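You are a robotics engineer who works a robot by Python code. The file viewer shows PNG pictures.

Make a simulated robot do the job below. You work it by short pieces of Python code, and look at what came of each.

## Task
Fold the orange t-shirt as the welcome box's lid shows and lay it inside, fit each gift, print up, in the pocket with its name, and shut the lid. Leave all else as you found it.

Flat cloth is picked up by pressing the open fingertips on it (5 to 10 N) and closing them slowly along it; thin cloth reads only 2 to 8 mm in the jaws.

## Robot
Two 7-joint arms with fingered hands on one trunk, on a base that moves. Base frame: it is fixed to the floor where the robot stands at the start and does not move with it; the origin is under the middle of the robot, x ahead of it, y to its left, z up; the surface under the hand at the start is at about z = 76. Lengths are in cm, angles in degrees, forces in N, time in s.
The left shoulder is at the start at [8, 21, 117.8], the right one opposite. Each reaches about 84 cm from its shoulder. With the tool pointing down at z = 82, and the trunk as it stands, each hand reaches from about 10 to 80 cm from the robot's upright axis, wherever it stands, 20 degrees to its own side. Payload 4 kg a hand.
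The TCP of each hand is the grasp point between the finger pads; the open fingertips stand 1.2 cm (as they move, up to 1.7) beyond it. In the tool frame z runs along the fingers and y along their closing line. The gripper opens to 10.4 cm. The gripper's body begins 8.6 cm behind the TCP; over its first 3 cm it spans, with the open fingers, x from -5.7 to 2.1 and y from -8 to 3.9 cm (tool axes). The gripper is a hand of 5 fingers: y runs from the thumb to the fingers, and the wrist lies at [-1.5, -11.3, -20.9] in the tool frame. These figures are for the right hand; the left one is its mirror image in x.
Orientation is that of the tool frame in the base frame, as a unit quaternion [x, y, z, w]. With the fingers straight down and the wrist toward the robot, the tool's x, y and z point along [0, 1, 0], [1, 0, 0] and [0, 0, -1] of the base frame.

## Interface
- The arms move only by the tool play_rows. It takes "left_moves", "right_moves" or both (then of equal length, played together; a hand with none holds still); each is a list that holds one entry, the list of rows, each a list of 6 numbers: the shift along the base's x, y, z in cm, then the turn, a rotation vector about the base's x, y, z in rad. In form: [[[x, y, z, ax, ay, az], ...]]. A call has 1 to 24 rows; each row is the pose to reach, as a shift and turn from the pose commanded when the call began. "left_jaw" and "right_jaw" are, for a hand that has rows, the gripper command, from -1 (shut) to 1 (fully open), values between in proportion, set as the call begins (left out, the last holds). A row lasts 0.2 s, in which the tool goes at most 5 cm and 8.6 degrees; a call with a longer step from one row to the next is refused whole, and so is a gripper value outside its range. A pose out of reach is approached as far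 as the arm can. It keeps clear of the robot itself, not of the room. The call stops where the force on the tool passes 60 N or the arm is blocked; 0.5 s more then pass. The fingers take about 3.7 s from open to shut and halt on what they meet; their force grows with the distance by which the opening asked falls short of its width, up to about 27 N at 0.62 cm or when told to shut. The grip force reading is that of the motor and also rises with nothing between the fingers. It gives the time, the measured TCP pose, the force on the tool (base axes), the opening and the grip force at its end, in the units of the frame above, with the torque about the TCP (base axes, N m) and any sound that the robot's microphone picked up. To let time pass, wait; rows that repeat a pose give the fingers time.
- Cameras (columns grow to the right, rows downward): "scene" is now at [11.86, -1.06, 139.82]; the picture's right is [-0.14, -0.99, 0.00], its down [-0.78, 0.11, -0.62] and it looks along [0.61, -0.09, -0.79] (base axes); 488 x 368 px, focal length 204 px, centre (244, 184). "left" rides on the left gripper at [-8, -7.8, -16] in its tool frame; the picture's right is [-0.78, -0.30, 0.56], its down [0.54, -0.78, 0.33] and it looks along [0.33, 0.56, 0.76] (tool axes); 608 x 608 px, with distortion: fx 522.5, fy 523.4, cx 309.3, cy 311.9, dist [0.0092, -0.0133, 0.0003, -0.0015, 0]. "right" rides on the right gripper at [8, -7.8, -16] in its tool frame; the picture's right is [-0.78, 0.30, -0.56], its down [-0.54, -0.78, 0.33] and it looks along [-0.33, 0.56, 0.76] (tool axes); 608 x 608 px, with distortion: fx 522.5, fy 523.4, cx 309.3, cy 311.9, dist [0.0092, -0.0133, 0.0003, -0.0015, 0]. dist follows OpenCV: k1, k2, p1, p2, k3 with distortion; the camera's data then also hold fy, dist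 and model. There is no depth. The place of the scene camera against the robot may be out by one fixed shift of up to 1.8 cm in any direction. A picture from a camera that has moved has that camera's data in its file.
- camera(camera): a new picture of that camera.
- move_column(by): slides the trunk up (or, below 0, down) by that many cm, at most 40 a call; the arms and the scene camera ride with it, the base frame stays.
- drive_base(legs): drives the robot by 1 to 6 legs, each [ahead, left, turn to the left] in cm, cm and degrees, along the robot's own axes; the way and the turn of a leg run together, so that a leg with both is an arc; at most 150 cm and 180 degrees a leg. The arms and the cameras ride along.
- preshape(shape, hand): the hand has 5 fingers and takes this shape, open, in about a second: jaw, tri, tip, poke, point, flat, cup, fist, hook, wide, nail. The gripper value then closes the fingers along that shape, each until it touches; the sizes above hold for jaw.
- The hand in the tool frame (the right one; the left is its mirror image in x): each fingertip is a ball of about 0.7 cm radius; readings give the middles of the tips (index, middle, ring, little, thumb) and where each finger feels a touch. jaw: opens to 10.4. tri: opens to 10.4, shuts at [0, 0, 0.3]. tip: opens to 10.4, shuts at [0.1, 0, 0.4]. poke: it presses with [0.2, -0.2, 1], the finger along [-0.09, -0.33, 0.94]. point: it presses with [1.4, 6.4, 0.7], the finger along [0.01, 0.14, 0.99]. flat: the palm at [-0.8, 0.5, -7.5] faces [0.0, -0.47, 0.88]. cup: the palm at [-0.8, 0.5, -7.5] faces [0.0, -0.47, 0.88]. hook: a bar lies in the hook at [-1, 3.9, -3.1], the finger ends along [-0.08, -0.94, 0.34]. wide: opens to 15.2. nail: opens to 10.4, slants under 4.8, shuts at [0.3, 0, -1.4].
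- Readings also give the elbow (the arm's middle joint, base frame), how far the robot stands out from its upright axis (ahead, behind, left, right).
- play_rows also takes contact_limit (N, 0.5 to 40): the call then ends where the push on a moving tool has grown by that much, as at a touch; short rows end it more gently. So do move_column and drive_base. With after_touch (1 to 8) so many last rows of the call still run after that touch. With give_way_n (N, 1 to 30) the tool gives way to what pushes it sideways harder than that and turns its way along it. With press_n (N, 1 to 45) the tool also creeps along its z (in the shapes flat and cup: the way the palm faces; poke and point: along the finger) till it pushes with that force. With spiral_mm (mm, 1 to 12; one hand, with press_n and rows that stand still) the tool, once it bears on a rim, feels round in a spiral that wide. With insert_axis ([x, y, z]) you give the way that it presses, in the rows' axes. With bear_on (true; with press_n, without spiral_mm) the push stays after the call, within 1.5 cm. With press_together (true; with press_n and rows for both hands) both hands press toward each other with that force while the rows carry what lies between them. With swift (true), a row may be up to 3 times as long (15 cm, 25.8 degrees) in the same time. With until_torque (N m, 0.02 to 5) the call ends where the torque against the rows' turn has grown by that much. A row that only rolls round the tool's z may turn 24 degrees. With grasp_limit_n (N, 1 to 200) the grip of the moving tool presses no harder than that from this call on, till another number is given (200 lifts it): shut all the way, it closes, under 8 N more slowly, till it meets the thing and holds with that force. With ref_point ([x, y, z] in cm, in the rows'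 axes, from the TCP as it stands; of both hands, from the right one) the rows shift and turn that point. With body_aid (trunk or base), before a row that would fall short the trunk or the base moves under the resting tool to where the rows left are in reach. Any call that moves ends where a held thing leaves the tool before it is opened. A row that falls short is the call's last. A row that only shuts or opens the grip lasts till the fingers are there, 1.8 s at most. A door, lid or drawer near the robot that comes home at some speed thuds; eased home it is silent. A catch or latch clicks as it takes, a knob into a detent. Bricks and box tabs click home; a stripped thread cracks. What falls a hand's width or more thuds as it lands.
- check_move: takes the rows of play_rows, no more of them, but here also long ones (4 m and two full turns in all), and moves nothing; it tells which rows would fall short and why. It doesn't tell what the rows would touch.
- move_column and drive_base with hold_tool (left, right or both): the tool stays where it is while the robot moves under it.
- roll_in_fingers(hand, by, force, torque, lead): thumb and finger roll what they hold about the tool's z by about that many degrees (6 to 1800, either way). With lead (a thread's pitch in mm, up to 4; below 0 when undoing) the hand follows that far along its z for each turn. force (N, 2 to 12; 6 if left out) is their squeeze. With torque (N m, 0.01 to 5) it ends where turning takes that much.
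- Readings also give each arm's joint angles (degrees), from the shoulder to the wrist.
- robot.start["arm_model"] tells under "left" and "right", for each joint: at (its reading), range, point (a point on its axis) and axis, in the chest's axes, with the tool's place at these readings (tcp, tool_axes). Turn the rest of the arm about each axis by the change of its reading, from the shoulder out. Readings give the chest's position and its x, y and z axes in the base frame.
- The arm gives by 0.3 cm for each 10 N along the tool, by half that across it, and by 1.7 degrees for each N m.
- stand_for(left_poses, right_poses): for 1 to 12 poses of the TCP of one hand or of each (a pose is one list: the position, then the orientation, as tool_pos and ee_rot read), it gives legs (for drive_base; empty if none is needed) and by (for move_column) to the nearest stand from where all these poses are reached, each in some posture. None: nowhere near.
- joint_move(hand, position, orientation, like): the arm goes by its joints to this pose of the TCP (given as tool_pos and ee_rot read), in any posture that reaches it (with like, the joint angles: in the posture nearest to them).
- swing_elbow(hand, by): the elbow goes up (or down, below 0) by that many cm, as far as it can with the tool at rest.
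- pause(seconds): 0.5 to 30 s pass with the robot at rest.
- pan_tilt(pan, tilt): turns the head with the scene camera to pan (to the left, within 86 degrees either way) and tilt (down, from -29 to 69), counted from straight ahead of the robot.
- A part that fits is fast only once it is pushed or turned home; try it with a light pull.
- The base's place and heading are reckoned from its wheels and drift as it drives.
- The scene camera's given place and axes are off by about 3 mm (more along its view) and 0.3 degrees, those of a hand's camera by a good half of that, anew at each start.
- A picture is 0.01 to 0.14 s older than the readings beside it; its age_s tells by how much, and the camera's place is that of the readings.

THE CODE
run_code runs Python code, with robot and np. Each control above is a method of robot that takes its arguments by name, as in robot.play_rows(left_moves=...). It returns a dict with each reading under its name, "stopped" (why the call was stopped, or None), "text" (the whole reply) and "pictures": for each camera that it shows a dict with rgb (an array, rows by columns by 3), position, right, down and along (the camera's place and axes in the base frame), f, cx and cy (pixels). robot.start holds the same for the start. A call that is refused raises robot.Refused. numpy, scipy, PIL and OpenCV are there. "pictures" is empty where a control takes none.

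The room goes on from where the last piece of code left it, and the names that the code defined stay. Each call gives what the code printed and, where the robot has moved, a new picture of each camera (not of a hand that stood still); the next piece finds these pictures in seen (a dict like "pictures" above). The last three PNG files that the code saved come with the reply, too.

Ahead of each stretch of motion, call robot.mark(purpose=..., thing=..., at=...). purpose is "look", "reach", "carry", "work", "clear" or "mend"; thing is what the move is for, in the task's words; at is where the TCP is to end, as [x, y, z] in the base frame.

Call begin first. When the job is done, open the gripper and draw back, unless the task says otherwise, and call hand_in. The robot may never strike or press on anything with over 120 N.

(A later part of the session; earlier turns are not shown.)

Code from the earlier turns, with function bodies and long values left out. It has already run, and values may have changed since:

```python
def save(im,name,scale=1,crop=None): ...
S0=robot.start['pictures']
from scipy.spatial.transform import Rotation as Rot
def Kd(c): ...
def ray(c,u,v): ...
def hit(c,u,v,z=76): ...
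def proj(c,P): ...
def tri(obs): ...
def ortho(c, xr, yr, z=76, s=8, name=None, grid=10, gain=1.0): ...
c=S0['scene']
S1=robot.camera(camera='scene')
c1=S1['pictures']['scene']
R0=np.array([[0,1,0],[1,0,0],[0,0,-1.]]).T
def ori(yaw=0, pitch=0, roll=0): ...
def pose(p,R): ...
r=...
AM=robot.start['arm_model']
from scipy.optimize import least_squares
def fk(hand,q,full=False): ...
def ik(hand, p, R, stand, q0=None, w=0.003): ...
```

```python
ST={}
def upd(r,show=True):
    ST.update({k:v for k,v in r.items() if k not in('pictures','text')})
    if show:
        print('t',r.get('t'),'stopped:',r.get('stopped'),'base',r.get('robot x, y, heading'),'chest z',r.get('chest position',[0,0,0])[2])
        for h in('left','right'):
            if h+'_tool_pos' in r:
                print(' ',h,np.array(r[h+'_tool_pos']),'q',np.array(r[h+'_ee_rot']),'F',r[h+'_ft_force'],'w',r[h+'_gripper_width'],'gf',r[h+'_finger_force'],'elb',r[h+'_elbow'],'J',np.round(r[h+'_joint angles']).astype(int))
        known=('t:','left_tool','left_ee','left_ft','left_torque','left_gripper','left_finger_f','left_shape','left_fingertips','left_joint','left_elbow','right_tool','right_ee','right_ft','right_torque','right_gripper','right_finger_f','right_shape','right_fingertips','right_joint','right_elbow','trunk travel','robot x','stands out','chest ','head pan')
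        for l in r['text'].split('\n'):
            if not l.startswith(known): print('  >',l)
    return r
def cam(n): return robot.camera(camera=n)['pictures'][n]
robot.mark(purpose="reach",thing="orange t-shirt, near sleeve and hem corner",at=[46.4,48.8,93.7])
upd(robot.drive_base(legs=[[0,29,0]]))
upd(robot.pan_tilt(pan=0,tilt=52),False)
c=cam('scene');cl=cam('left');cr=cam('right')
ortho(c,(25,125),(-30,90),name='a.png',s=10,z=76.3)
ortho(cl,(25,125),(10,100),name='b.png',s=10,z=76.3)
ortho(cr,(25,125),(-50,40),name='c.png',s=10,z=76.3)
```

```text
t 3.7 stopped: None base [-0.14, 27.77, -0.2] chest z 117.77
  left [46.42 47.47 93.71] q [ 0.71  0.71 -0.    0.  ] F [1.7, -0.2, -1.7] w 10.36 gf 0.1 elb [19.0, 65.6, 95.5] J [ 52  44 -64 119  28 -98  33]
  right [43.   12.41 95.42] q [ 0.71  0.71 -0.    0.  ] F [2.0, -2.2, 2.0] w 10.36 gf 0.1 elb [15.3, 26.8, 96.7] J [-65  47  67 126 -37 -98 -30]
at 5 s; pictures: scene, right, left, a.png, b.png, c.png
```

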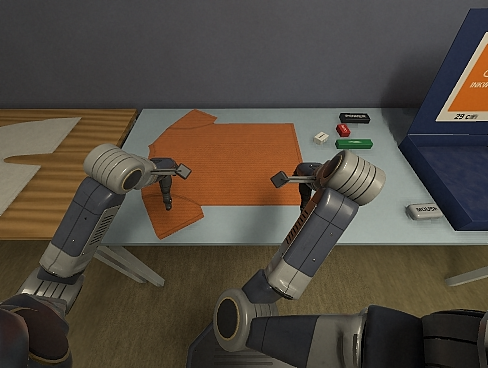

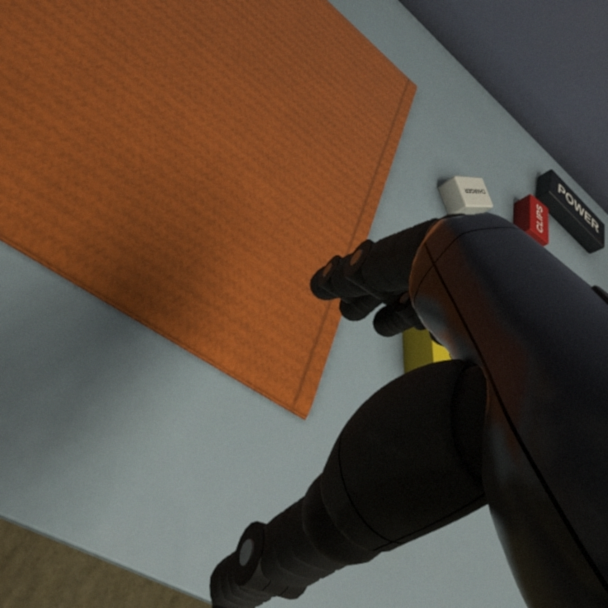

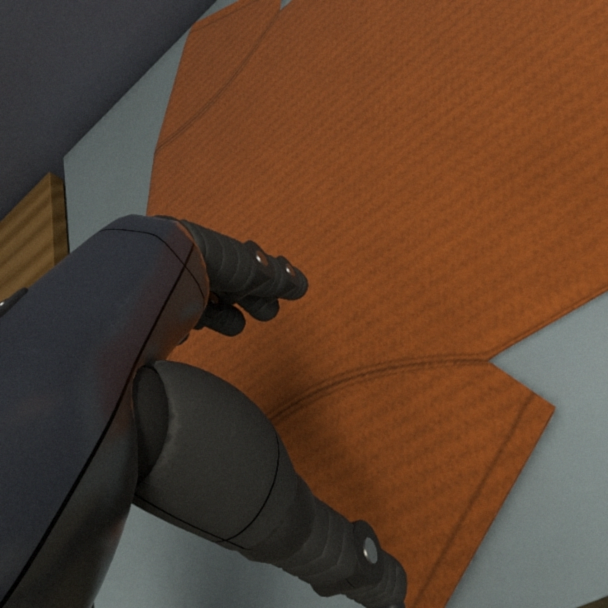

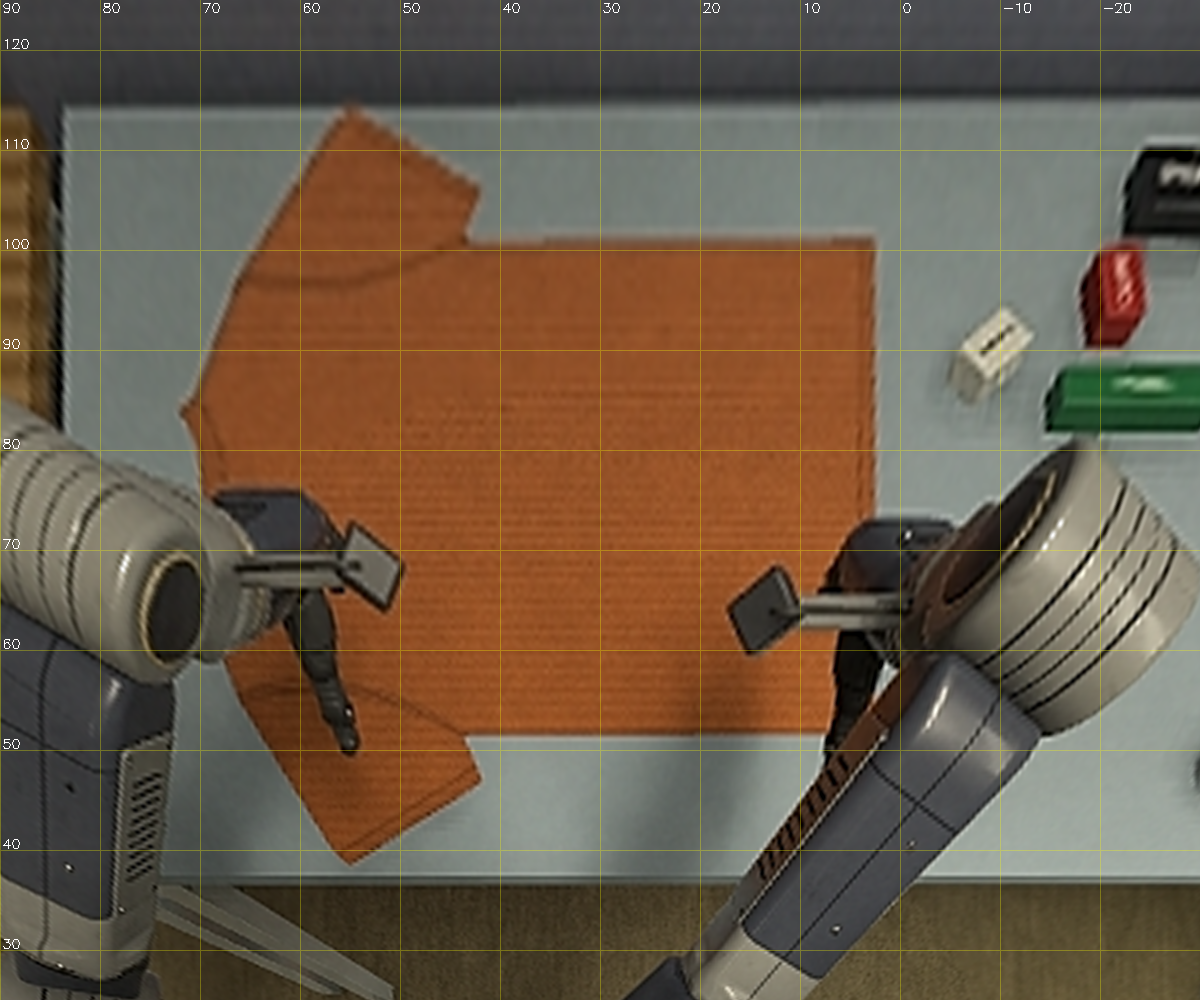

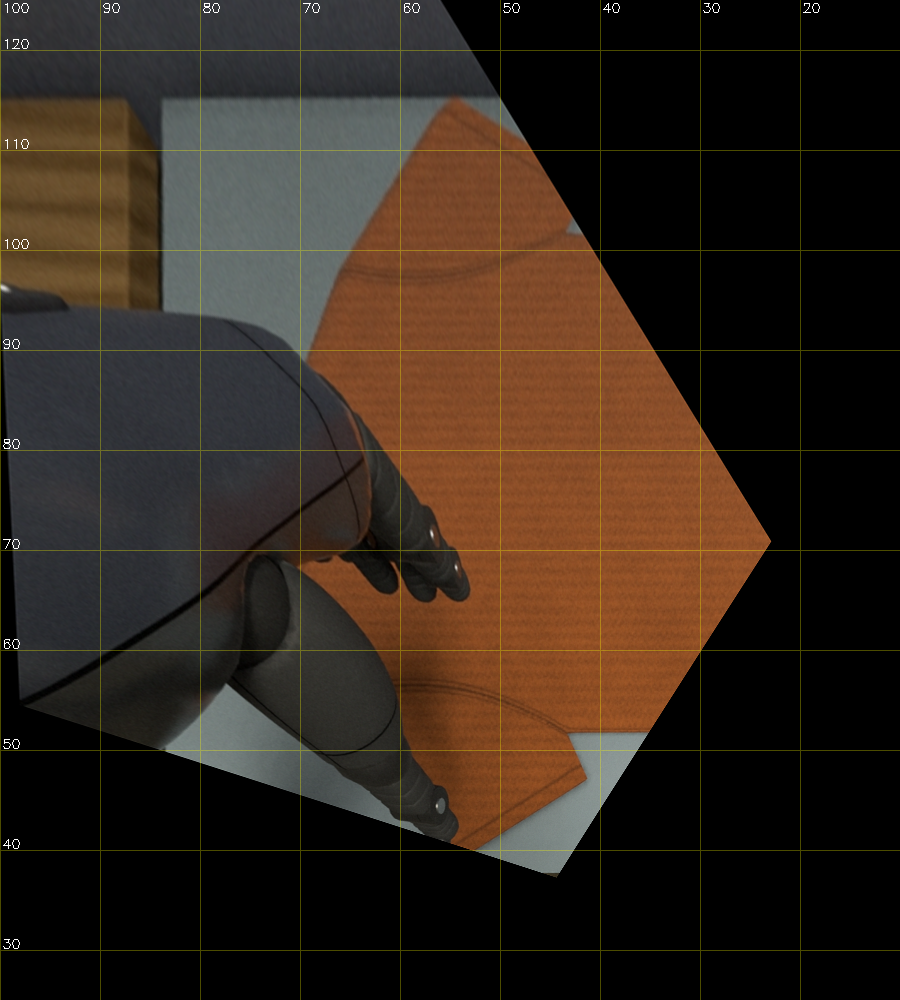

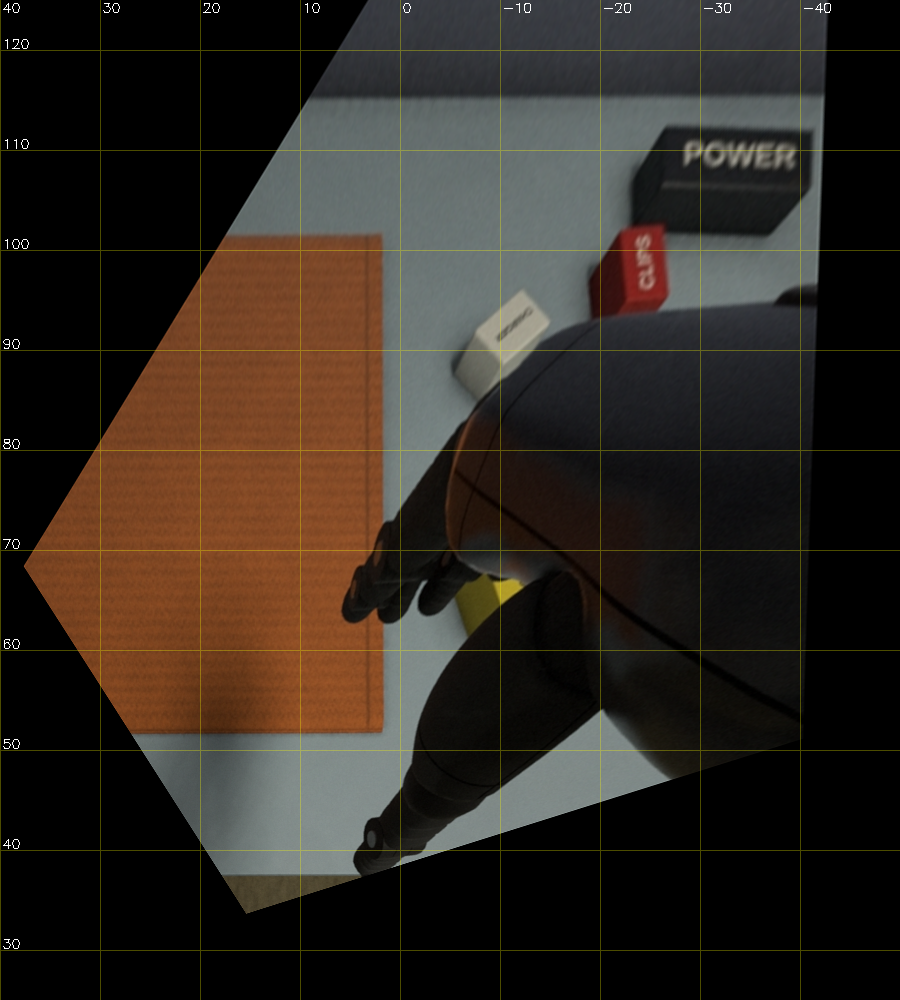

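```python
from scipy.spatial.transform import Slerp
from scipy.interpolate import PchipInterpolator, CubicSpline
def cur(h): return np.array(ST[h+'_tool_pos'],float),Rot.from_quat(ST[h+'_ee_rot'])
def jaw(w): return float(np.clip(w/5.2-1,-1,1))
def dense(h,wps,N=400):
    p0,R0_=cur(h);P=[p0];Rs=[R0_]
    for w in wps:
        P.append(np.array(w[0],float));Rs.append(w[1] if w[1] is not None else Rs[-1])
    return np.array(P),Rs
def mkrows(paths,v=4.0,wmax=7.0,n=None,ease=True):
    # paths: {hand:[(pos,Rot|None),...]} same number of waypoints; smooth through the waypoints
    D={h:dense(h,w) for h,w in paths.items()}
    m=len(next(iter(D.values()))[0])
    seg=np.zeros(m-1)
    for h,(P,Rs) in D.items():
        for i in range(m-1):
            seg[i]=max(seg[i],np.linalg.norm(P[i+1]-P[i])/v,np.degrees((Rs[i+1]*Rs[i].inv()).magnitude())/wmax,1e-3)
    T=np.r_[0,np.cumsum(seg)]
    nn=n or max(1,int(np.ceil(T[-1]*1.0+(1.0 if ease and T[-1]>1.5 else 0))))
    while True:
        wts=np.ones(nn)
        if ease and nn>=3: wts[0]=0.55;wts[-1]=0.45
        ts=np.cumsum(wts)/wts.sum()*T[-1];ts[-1]=T[-1]
        out={};ok=True
        for h,(P,Rs) in D.items():
            pp=PchipInterpolator(T,P)(ts);rr=Slerp(T,Rot.concatenate(Rs))(np.clip(ts,0,T[-1]))
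            rows=np.c_[pp-P[0],(rr*Rs[0].inv()).as_rotvec()]
            out[h]=rows
            st=np.linalg.norm(np.diff(np.r_[[np.zeros(3)],rows[:,:3]],axis=0),axis=1).max()
            ra=Rot.from_rotvec(np.r_[[np.zeros(3)],rows[:,3:]]);an=np.degrees((ra[1:]*ra[:-1].inv()).magnitude()).max()
            if st>4.9 or an>8.4: ok=False
        if ok: return out
        nn+=1
def play(paths,v=4.0,wmax=7.0,n=None,hold=0,check=False,ease=True,show=True,**kw):
    rows=mkrows(paths,v,wmax,n,ease)
    rows={h:np.r_[r,np.repeat(r[-1:],hold,0)] for h,r in rows.items()}
    N=len(next(iter(rows.values())))
    if check:
        if N>24:
            idx=np.unique(np.linspace(0,N-1,24).round().astype(int));rows={h:r[idx] for h,r in rows.items()}
        r=robot.check_move(**{h+'_moves':[r.tolist()] for h,r in rows.items()});print('check',N,r['text']);return r
    assert N<=24,N
    return upd(robot.play_rows(**{h+'_moves':[r.tolist()] for h,r in rows.items()},**kw),show)
def still(hands,n,shift=None,**kw):
    a={}
    for h in hands:
        s=np.zeros(3) if shift is None or h not in shift else np.array(shift[h],float)
        a[h+'_moves']=[[list(s*(i+1)/n)+[0,0,0] for i in range(n)]]
    return upd(robot.play_rows(**a,**kw))
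q,e,el=ik('right',[53,6,86],ori(),(0,27.8,0,117.8));print(q,e,el)
robot.mark(purpose="reach",thing="orange t-shirt, near hem corner",at=[54.2,5.5,78])
upd(robot.joint_move(hand='right',position=[53,6,86],orientation=list(map(float,ori().as_quat())),like=list(map(float,q))))
robot.mark(purpose="reach",thing="orange t-shirt, near sleeve and hem corner",at=[44.5,52.5,78])
play({'left':[([44.5,52.5,79.2],ori())],'right':[([54.4,5.6,79.2],ori())]},v=2.5,left_jaw=jaw(6),right_jaw=jaw(4.4),hold=2)
print(ST['left_fingertips'],ST['right_fingertips'])
```

```text
[ 53.07  39.3  -68.27 100.92  23.33 -78.81  25.26] 0.0007835915278173156 [17.98 -8.93 94.13]
t 9.7 stopped: None base [-0.14, 27.77, -0.2] chest z 117.76
  left [46.43 47.29 93.75] q [ 0.71  0.71 -0.    0.  ] F [2.3, -0.6, -1.2] w 10.36 gf 0.0 elb [19.0, 65.6, 95.4] J [ 52  44 -64 119  28 -98  33]
  right [53.04  5.98 86.  ] q [0.71 0.71 0.   0.  ] F [0.3, -3.2, 2.0] w 10.36 gf 0.1 elb [17.8, -8.3, 93.6] J [ 51  38 -65 100  22 -80  24]
t 12.5 stopped: None base [-0.14, 27.77, -0.2] chest z 117.75
  left [44.4  52.52 79.25] q [ 0.71  0.71 -0.    0.  ] F [1.3, -0.6, -2.5] w 6.1 gf 0.1 elb [5.2, 59.1, 89.7] J [ 95  20 -97 111  16 -70   9]
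  right [54.34  5.64 79.21] q [ 0.71  0.7  -0.   -0.  ] F [1.3, -2.2, 1.5] w 4.4 gf 0.1 elb [16.0, -6.5, 92.0] J [ 52  32 -68  91  17 -68  21]
  > left_mean force: [1.42, -0.3, -2.69]
  > right_mean force: [0.95, -1.88, 1.51]
  > left joints allow a turn about the tool's z of: [210.0, -80.0]
  > right joints allow a turn about the tool's z of: [100.0, -150.0]
[[-0.61, 3.71, 0.38], [1.1, 3.7, 0.39], [2.68, 3.81, -0.02], [4.26, 4.01, -1.22], [-0.06, -3.66, 0.32]] [[0.56, 2.9, 0.4], [-1.1, 2.91, 0.44], [-2.77, 3.0, 0.07], [-4.29, 3.19, -1.16], [0.01, -2.98, 0.29]]
at 13 s; pictures: scene, right, left
```

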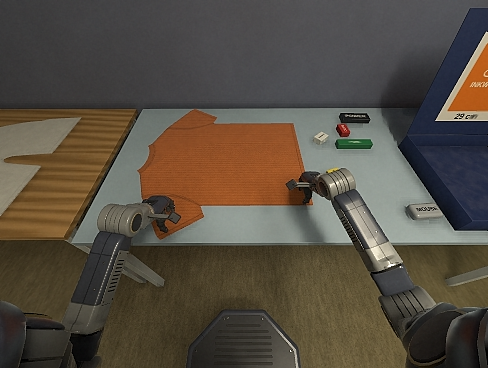

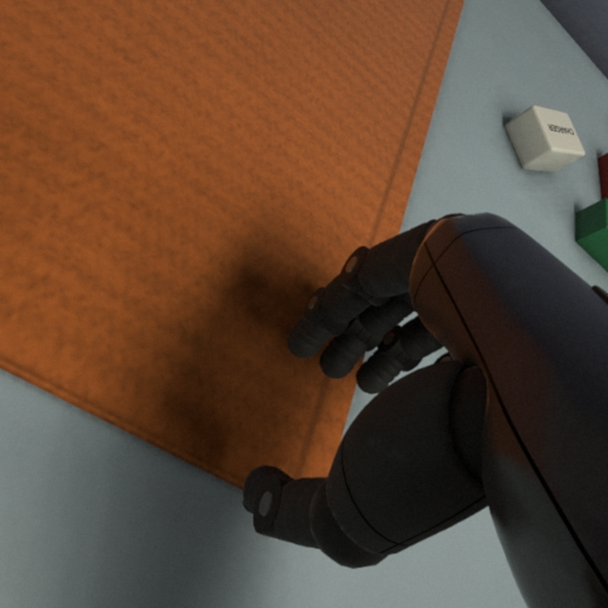

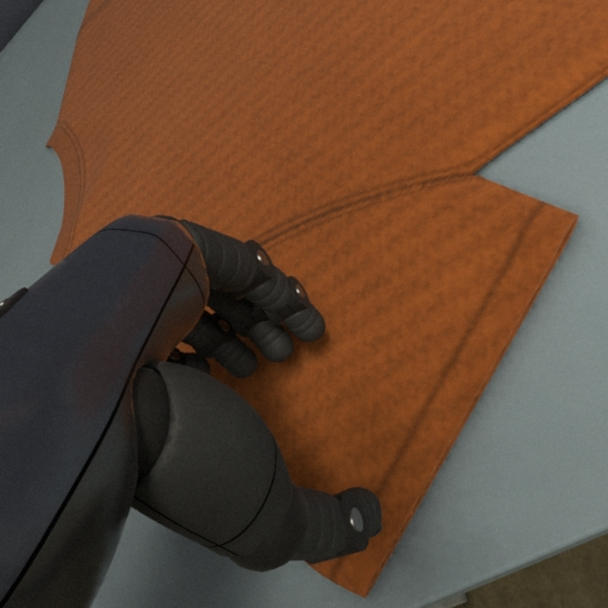

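```python
c=seen['scene']; SCflat=c
ortho(c,(25,125),(-30,90),name='a.png',s=10,z=76.3)
robot.mark(purpose="reach",thing="orange t-shirt, near sleeve and hem corner",at=[44.5,52.5,77.3])
r=still(['left','right'],6,press_n=7)
r=still(['left'],11,press_n=7,left_jaw=-1)
print(ST['left_fingertips'])
```

```text
t 14.0 stopped: None base [-0.14, 27.77, -0.2] chest z 117.76
  left [44.43 52.54 77.37] q [ 0.71  0.71 -0.    0.  ] F [0.3, 0.7, 1.7] w 6.14 gf 0.0 elb [4.5, 58.9, 89.7] J [  99   20 -101  108   15  -66    9]
  right [54.36  5.65 78.43] q [ 0.71  0.7  -0.   -0.  ] F [0.7, -2.4, 2.0] w 4.4 gf 0.1 elb [15.8, -6.3, 91.8] J [ 52  31 -68  90  17 -67  21]
  > left_mean force: [1.82, -0.04, -0.81]
  > right_mean force: [1.29, -2.3, 1.95]
  > left joints allow a turn about the tool's z of: [200.0, -60.0]
  > right joints allow a turn about the tool's z of: [160.0, -150.0]
t 19.0 stopped: None base [-0.14, 27.77, -0.2] chest z 117.75
  left [44.39 52.47 77.31] q [0.71 0.71 0.   0.  ] F [-0.8, -0.3, 7.7] w 0.0 gf 26.7 elb [4.5, 59.0, 89.7] J [  99   20 -102  108   15  -66    9]
  right [54.34  5.61 78.44] q [ 0.71  0.7  -0.   -0.  ] F [0.8, -2.4, 2.1] w 4.4 gf 0.1 elb [15.8, -6.3, 91.8] J [ 52  32 -68  90  17 -67  21]
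  > left_mean force: [-0.93, 0.19, 6.82]
  > right_mean force: [0.68, -2.42, 2.09]
  > left joints allow a turn about the tool's z of: [200.0, -60.0]
[[-0.57, 0.41, 0.45], [1.25, 0.1, 0.31], [2.68, -0.16, 0.15], [4.36, 0.17, -1.18], [0.02, -0.97, 0.32]]
at 19 s; pictures: scene, right, left, a.png
```

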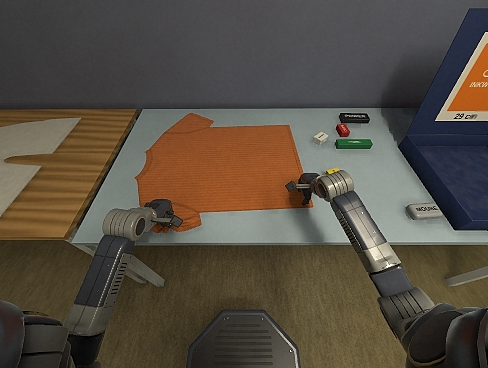

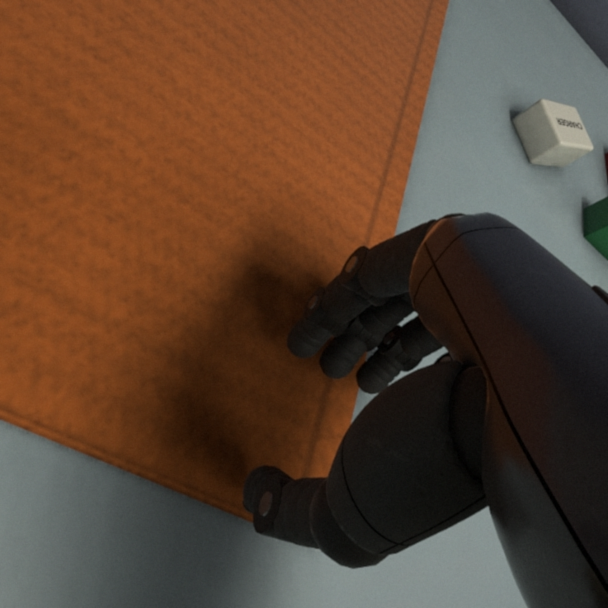

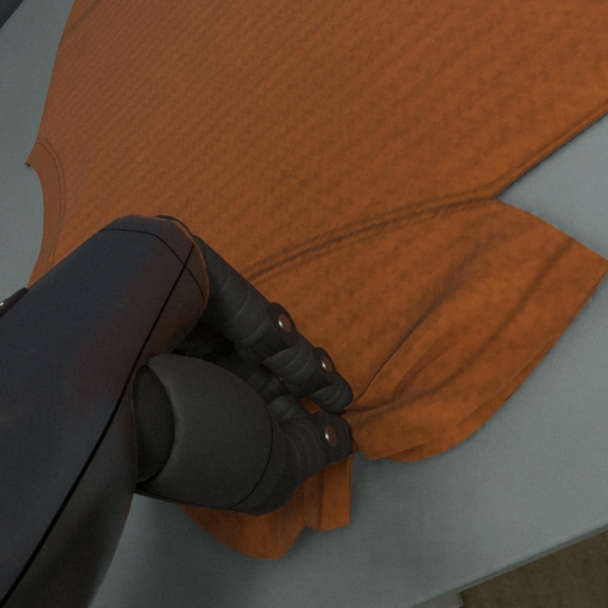

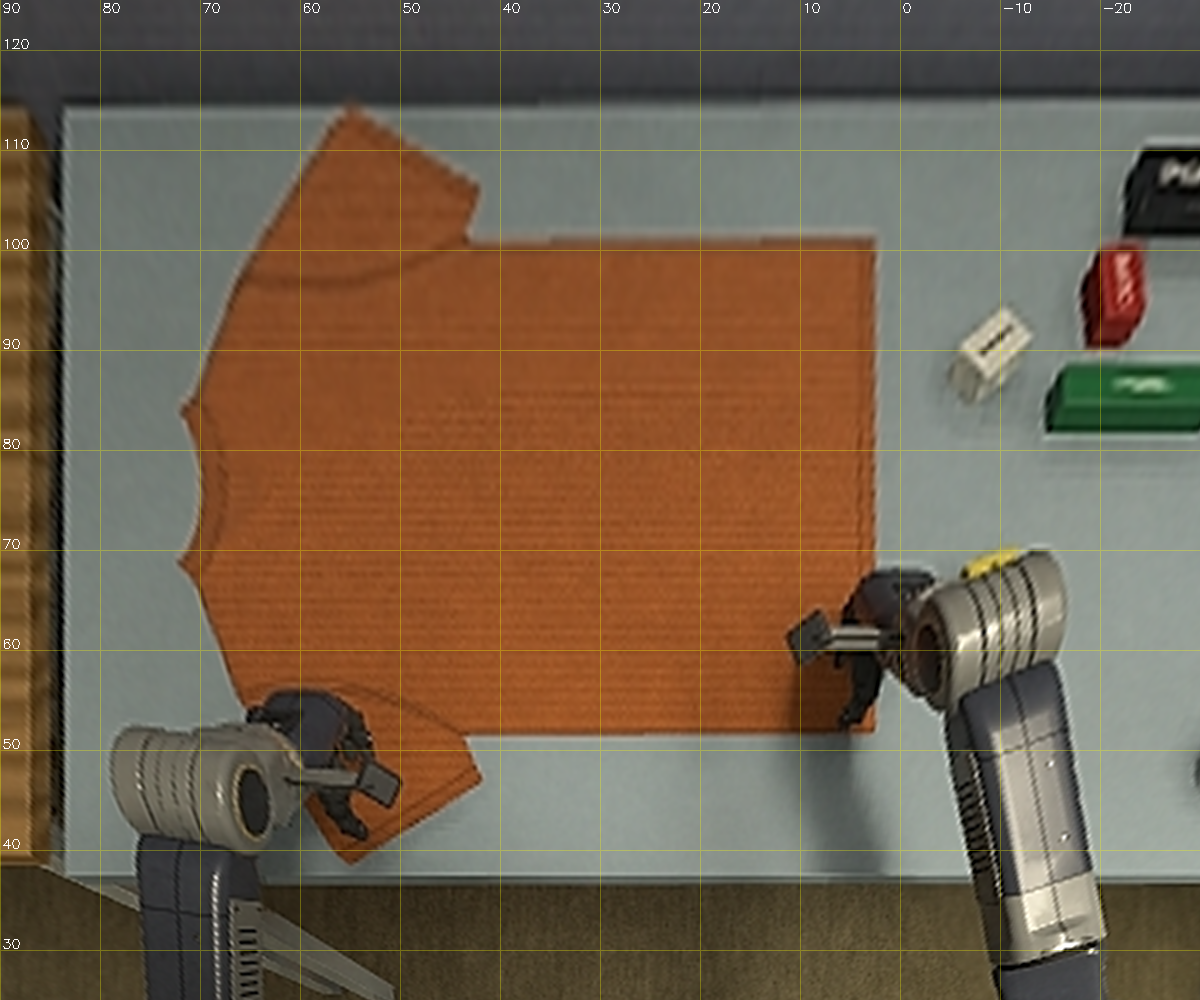

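```python
ortho(seen['scene'],(25,125),(-30,90),name='a.png',s=10,z=76.3)
ortho(seen['right'],(42,72),(-8,22),name='b.png',s=25,z=76.3,grid=2)
save(seen['left'],'c.png',4,(220,300,500,580))
```

```text
at 19 s; pictures: a.png, b.png, c.png
```

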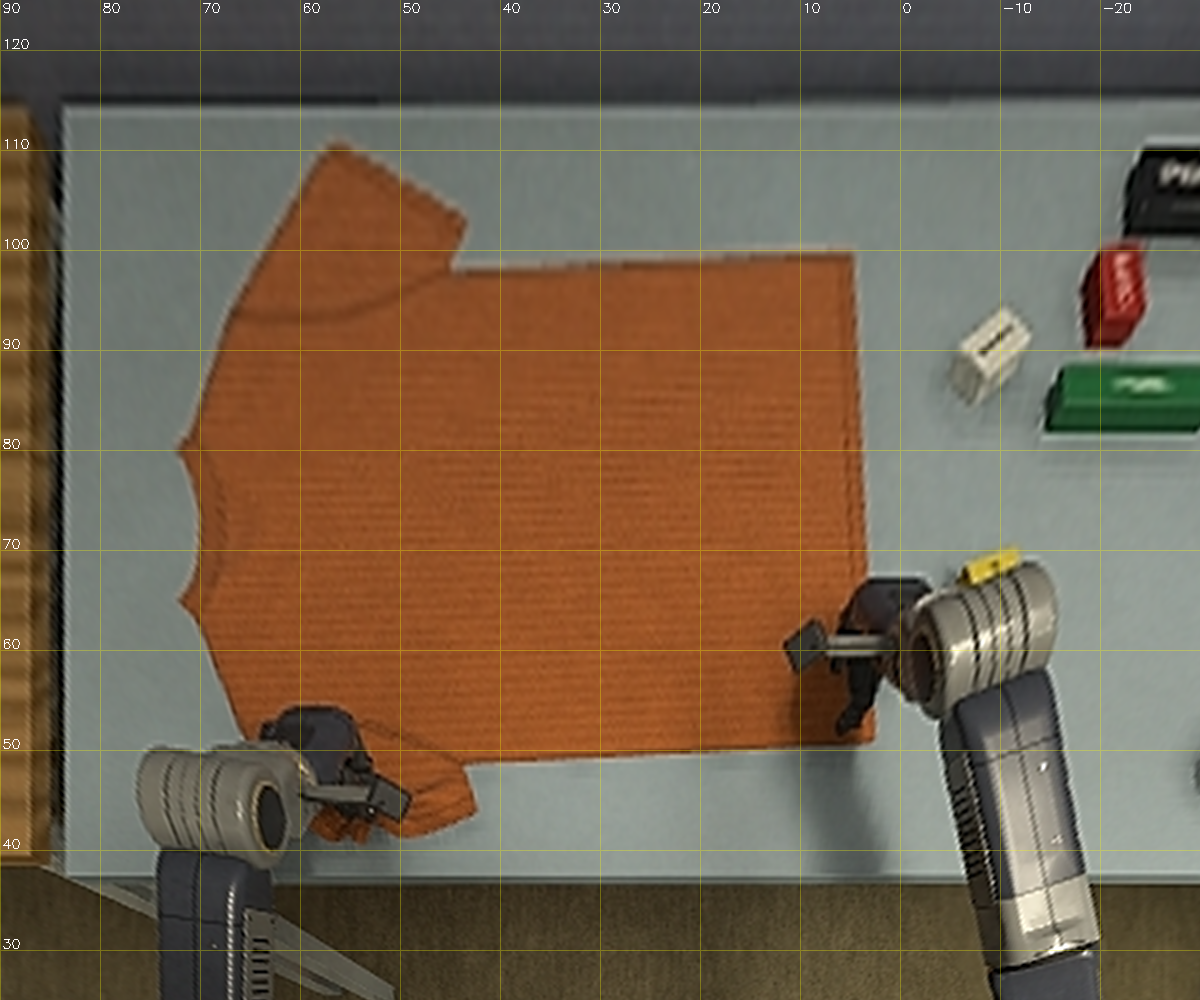

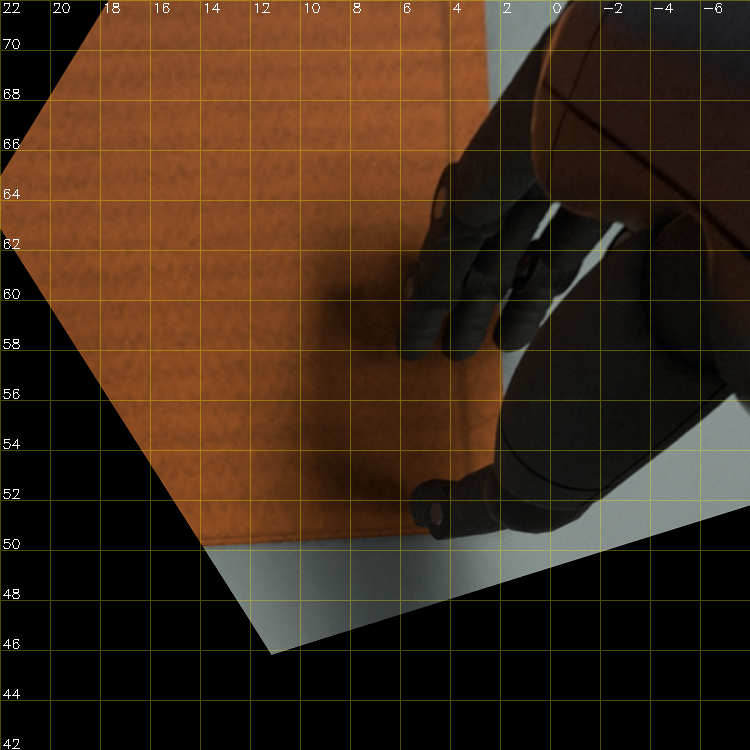

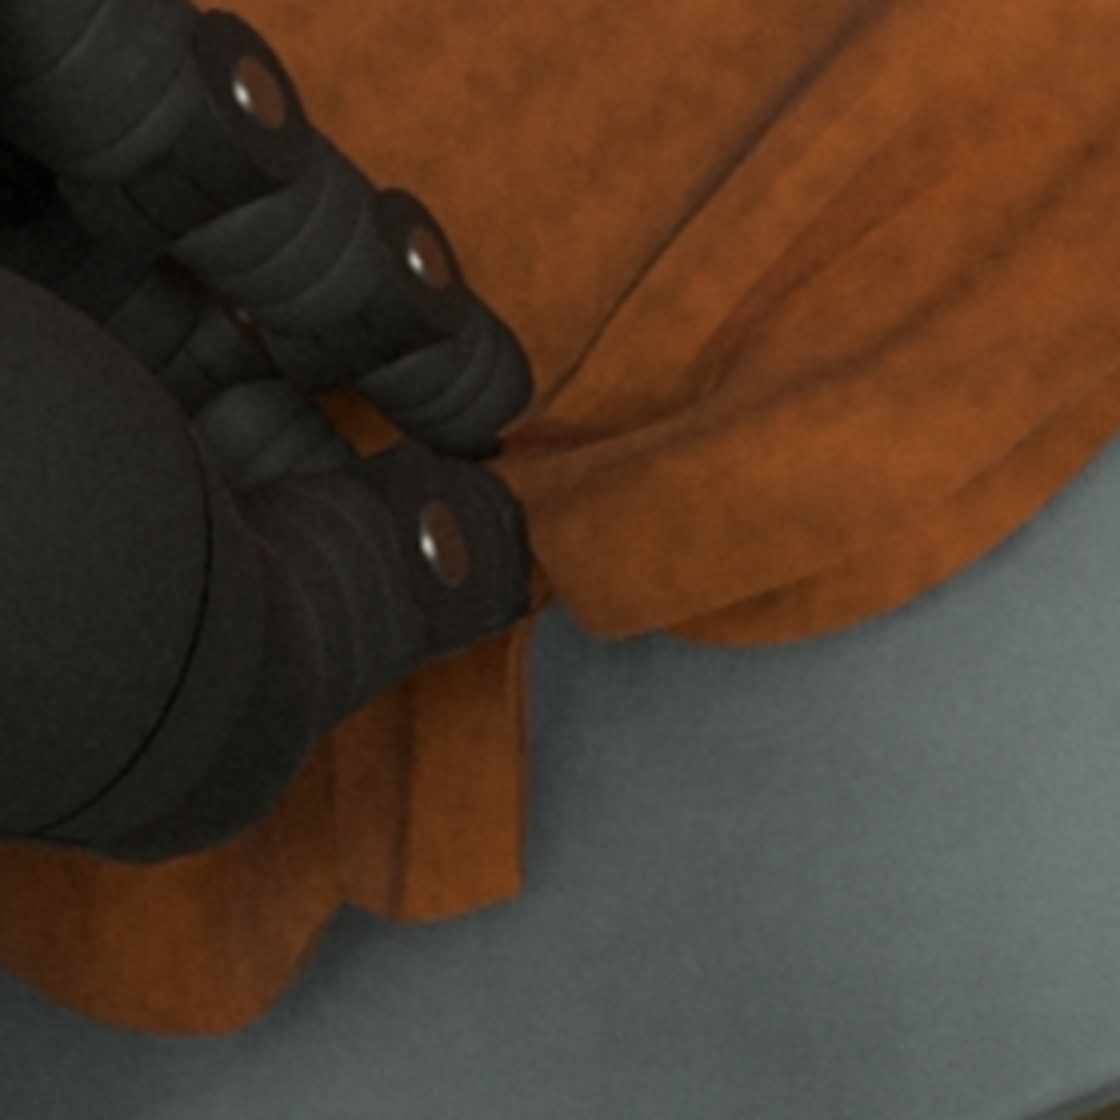

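```python
robot.mark(purpose="reach",thing="orange t-shirt, near hem corner",at=[52.7,5.1,77.3])
play({'right':[([52.75,5.1,78.0],ori())]},n=3,right_jaw=jaw(2.7),ease=False)
r=still(['right'],7,press_n=7)
print(ST['right_fingertips'])
cpre=cam('right');save(cpre,'a.png',3,(180,260,480,560))
```

```text
t 20.2 stopped: None base [-0.14, 27.77, -0.2] chest z 117.75
  left [44.39 52.46 77.31] q [0.71 0.71 0.   0.  ] F [-0.7, -0.3, 7.6] w 0.0 gf 27.4 elb [4.5, 59.0, 89.7] J [  99   20 -102  108   15  -66    9]
  right [52.75  5.12 78.  ] q [ 0.71  0.71 -0.   -0.  ] F [2.3, -1.5, 1.2] w 2.74 gf 0.1 elb [13.9, -5.6, 91.0] J [ 56  28 -70  93  16 -67  18]
  > right joints allow a turn about the tool's z of: [100.0, -180.0]
t 22.1 stopped: None base [-0.14, 27.77, -0.2] chest z 117.76
  left [44.37 52.47 77.31] q [0.71 0.7  0.   0.  ] F [-0.4, -0.6, 7.5] w 0.0 gf 26.9 elb [4.5, 59.0, 89.7] J [  99   20 -102  108   15  -66    9]
  right [52.79  5.09 77.31] q [0.71 0.71 0.   0.  ] F [0.6, -0.8, 7.4] w 2.66 gf 0.0 elb [13.5, -5.3, 90.8] J [ 57  27 -70  92  15 -65  17]
  > left_mean force: [-0.54, -0.38, 7.52]
  > right_mean force: [1.01, -0.86, 3.62]
  > right joints allow a turn about the tool's z of: [110.0, -170.0]
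[[0.58, 1.98, 0.39], [-1.07, 2.13, 0.33], [-2.65, 2.08, 0.02], [-4.26, 2.22, -1.22], [-0.07, -2.08, 0.29]]
at 22 s; pictures: scene, right, a.png
```

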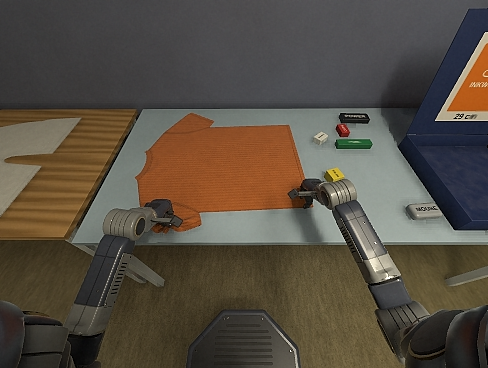

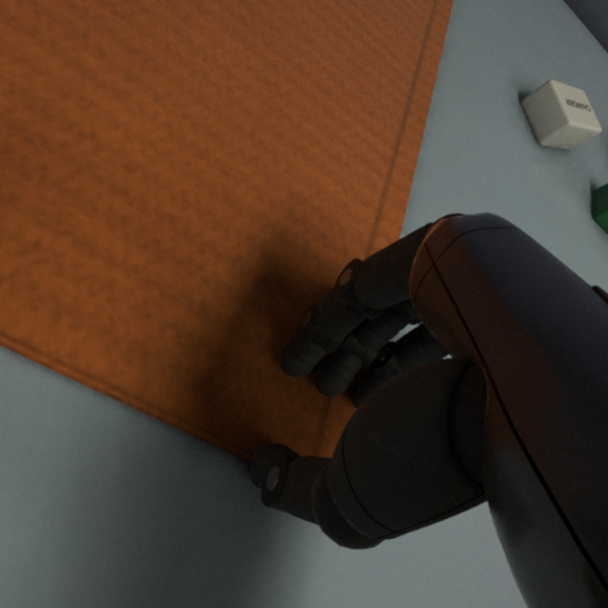

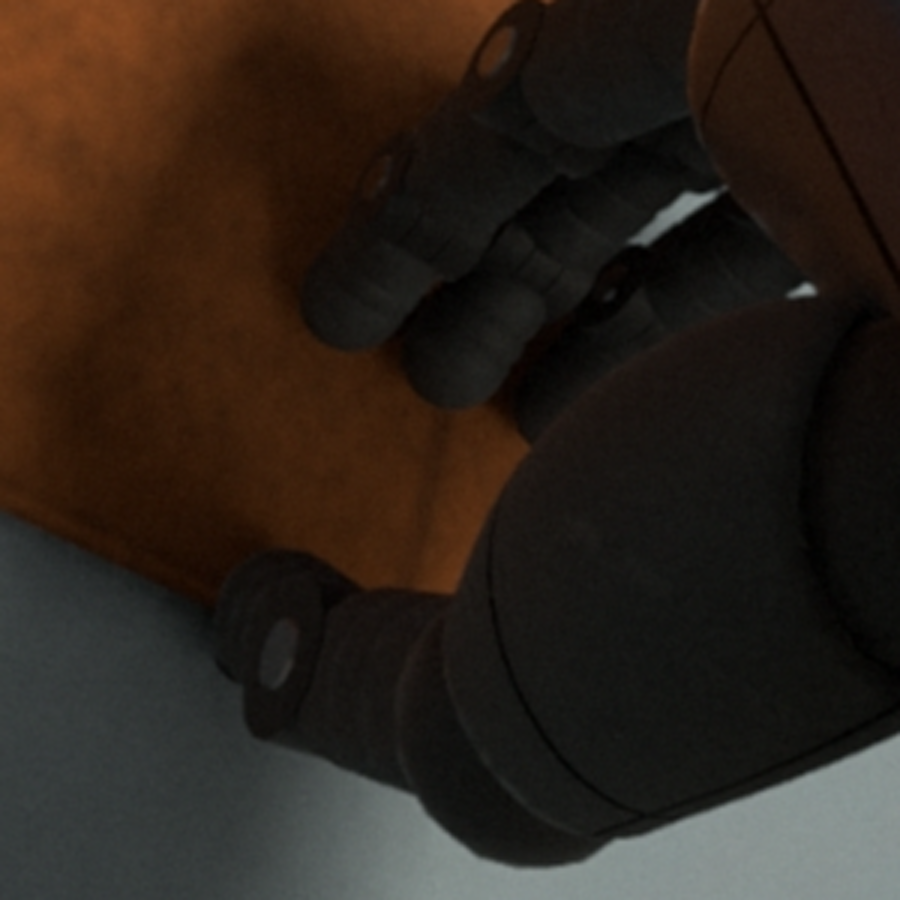

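```python
r=still(['right'],3,press_n=7,right_jaw=-1)
print(ST['right_fingertips'])
def bright(c,g=1.6):
    a=c['rgb'] if isinstance(c,dict) else c
    return (255*(a/255.)**(1/g)).astype(np.uint8)
save(bright(cam('right')),'a.png',3,(180,260,480,560))
```

```text
t 24.3 stopped: None base [-0.14, 27.77, -0.2] chest z 117.76
  left [44.37 52.46 77.32] q [0.71 0.7  0.   0.  ] F [-0.4, -0.4, 7.0] w 0.0 gf 27.1 elb [4.5, 59.0, 89.7] J [  99   20 -102  108   15  -66    9]
  right [52.75  5.   77.33] q [0.71 0.71 0.   0.  ] F [0.1, -3.2, 7.8] w 0.0 gf 26.7 elb [13.5, -5.3, 90.8] J [ 57  27 -70  92  15 -65  17]
  > left_mean force: [-0.66, -0.31, 7.43]
  > right_mean force: [-0.14, -2.19, 5.39]
  > right joints allow a turn about the tool's z of: [110.0, -170.0]
[[0.68, 0.2, 0.39], [-0.64, 0.08, 0.38], [-2.73, -0.01, 0.14], [-4.24, 0.21, -1.19], [0.02, -0.25, 0.46]]
at 24 s; pictures: scene, right, a.png
```

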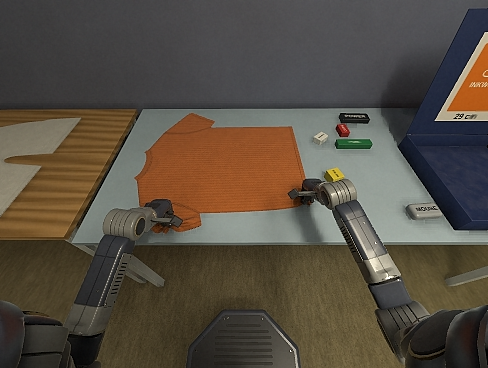

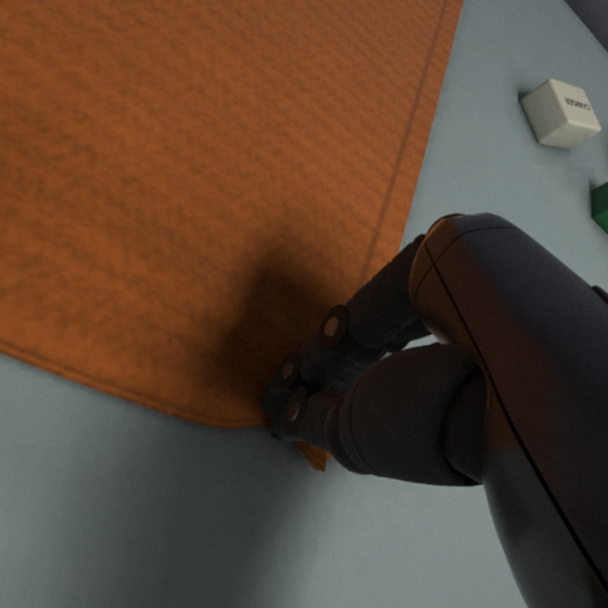

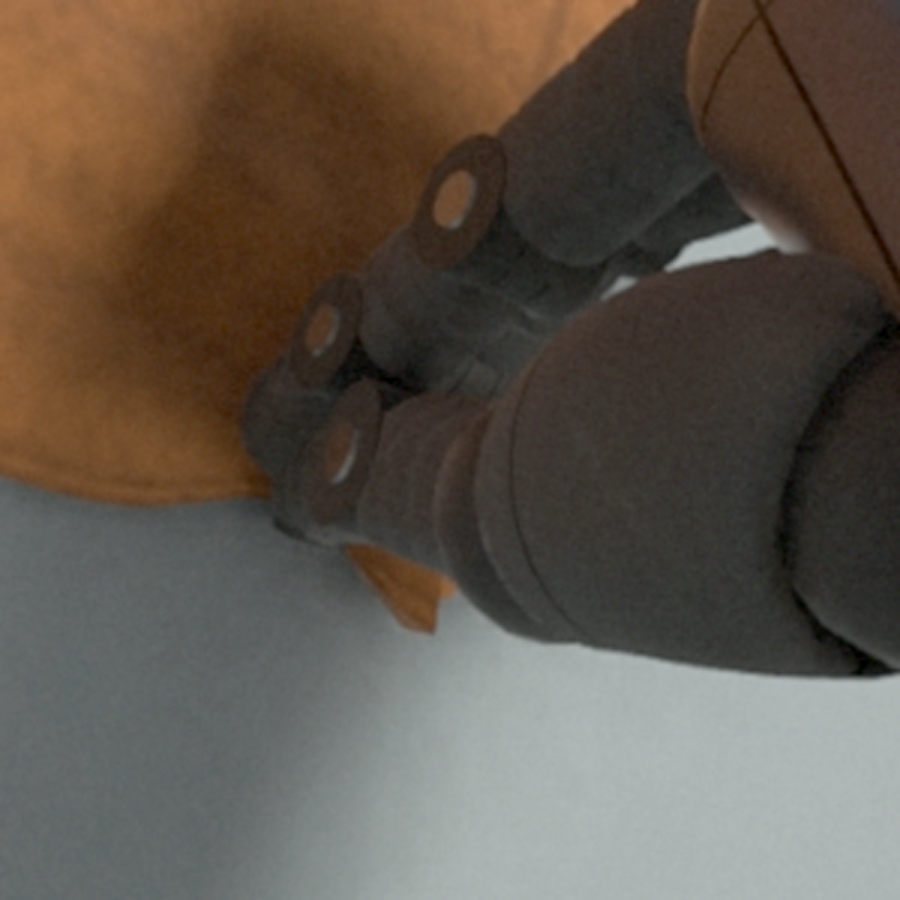

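```python
ortho(seen['scene'],(25,125),(-30,90),name='b.png',s=10,z=76.3)
P={'left':[([43.4,52.5,79.0],ori()),([34.6,52.5,79.3],ori())],'right':[([51.6,5.0,79.0],ori()),([41.0,5.0,79.3],ori())]}
play(P,v=1.5,check=True)
robot.mark(purpose="work",thing="orange t-shirt, draw it nearer",at=[34.6,52.5,79.3])
play(P,v=1.5)
ortho(cam('scene'),(25,125),(-30,90),name='a.png',s=10,z=76.3)
```

```text
check 10 every row is in reach
left fingertips at the last pose, as now bent (base frame): [[35.0, 52.0, 78.5], [34.7, 53.9, 78.6], [34.5, 55.3, 78.8], [34.8, 56.9, 80.1], [33.6, 52.6, 78.6]]
right fingertips at the last pose, as now bent (base frame): [[41.1, 5.8, 78.5], [41.1, 4.4, 78.5], [41.0, 2.4, 78.8], [41.2, 0.8, 80.1], [40.7, 5.1, 78.5]]
t 27.5 stopped: None base [-0.14, 27.77, -0.2] chest z 117.76
  left [34.6  52.59 78.91] q [ 0.7   0.71 -0.   -0.  ] F [2.2, 0.2, -1.5] w 0.0 gf 27.5 elb [-0.6, 72.3, 101.3] J [ 107   54 -131  125   13  -56   45]
  right [41.    5.09 78.95] q [0.71 0.71 0.   0.  ] F [1.7, -2.1, 1.1] w 0.0 gf 3.4 elb [4.7, 17.1, 89.8] J [ 82 -19 -61 116   0 -73 -28]
  > left joints allow a turn about the tool's z of: [50.0, -110.0]
  > right joints allow a turn about the tool's z of: [90.0, -220.0]
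at 28 s; pictures: scene, right, left, b.png, a.png
```

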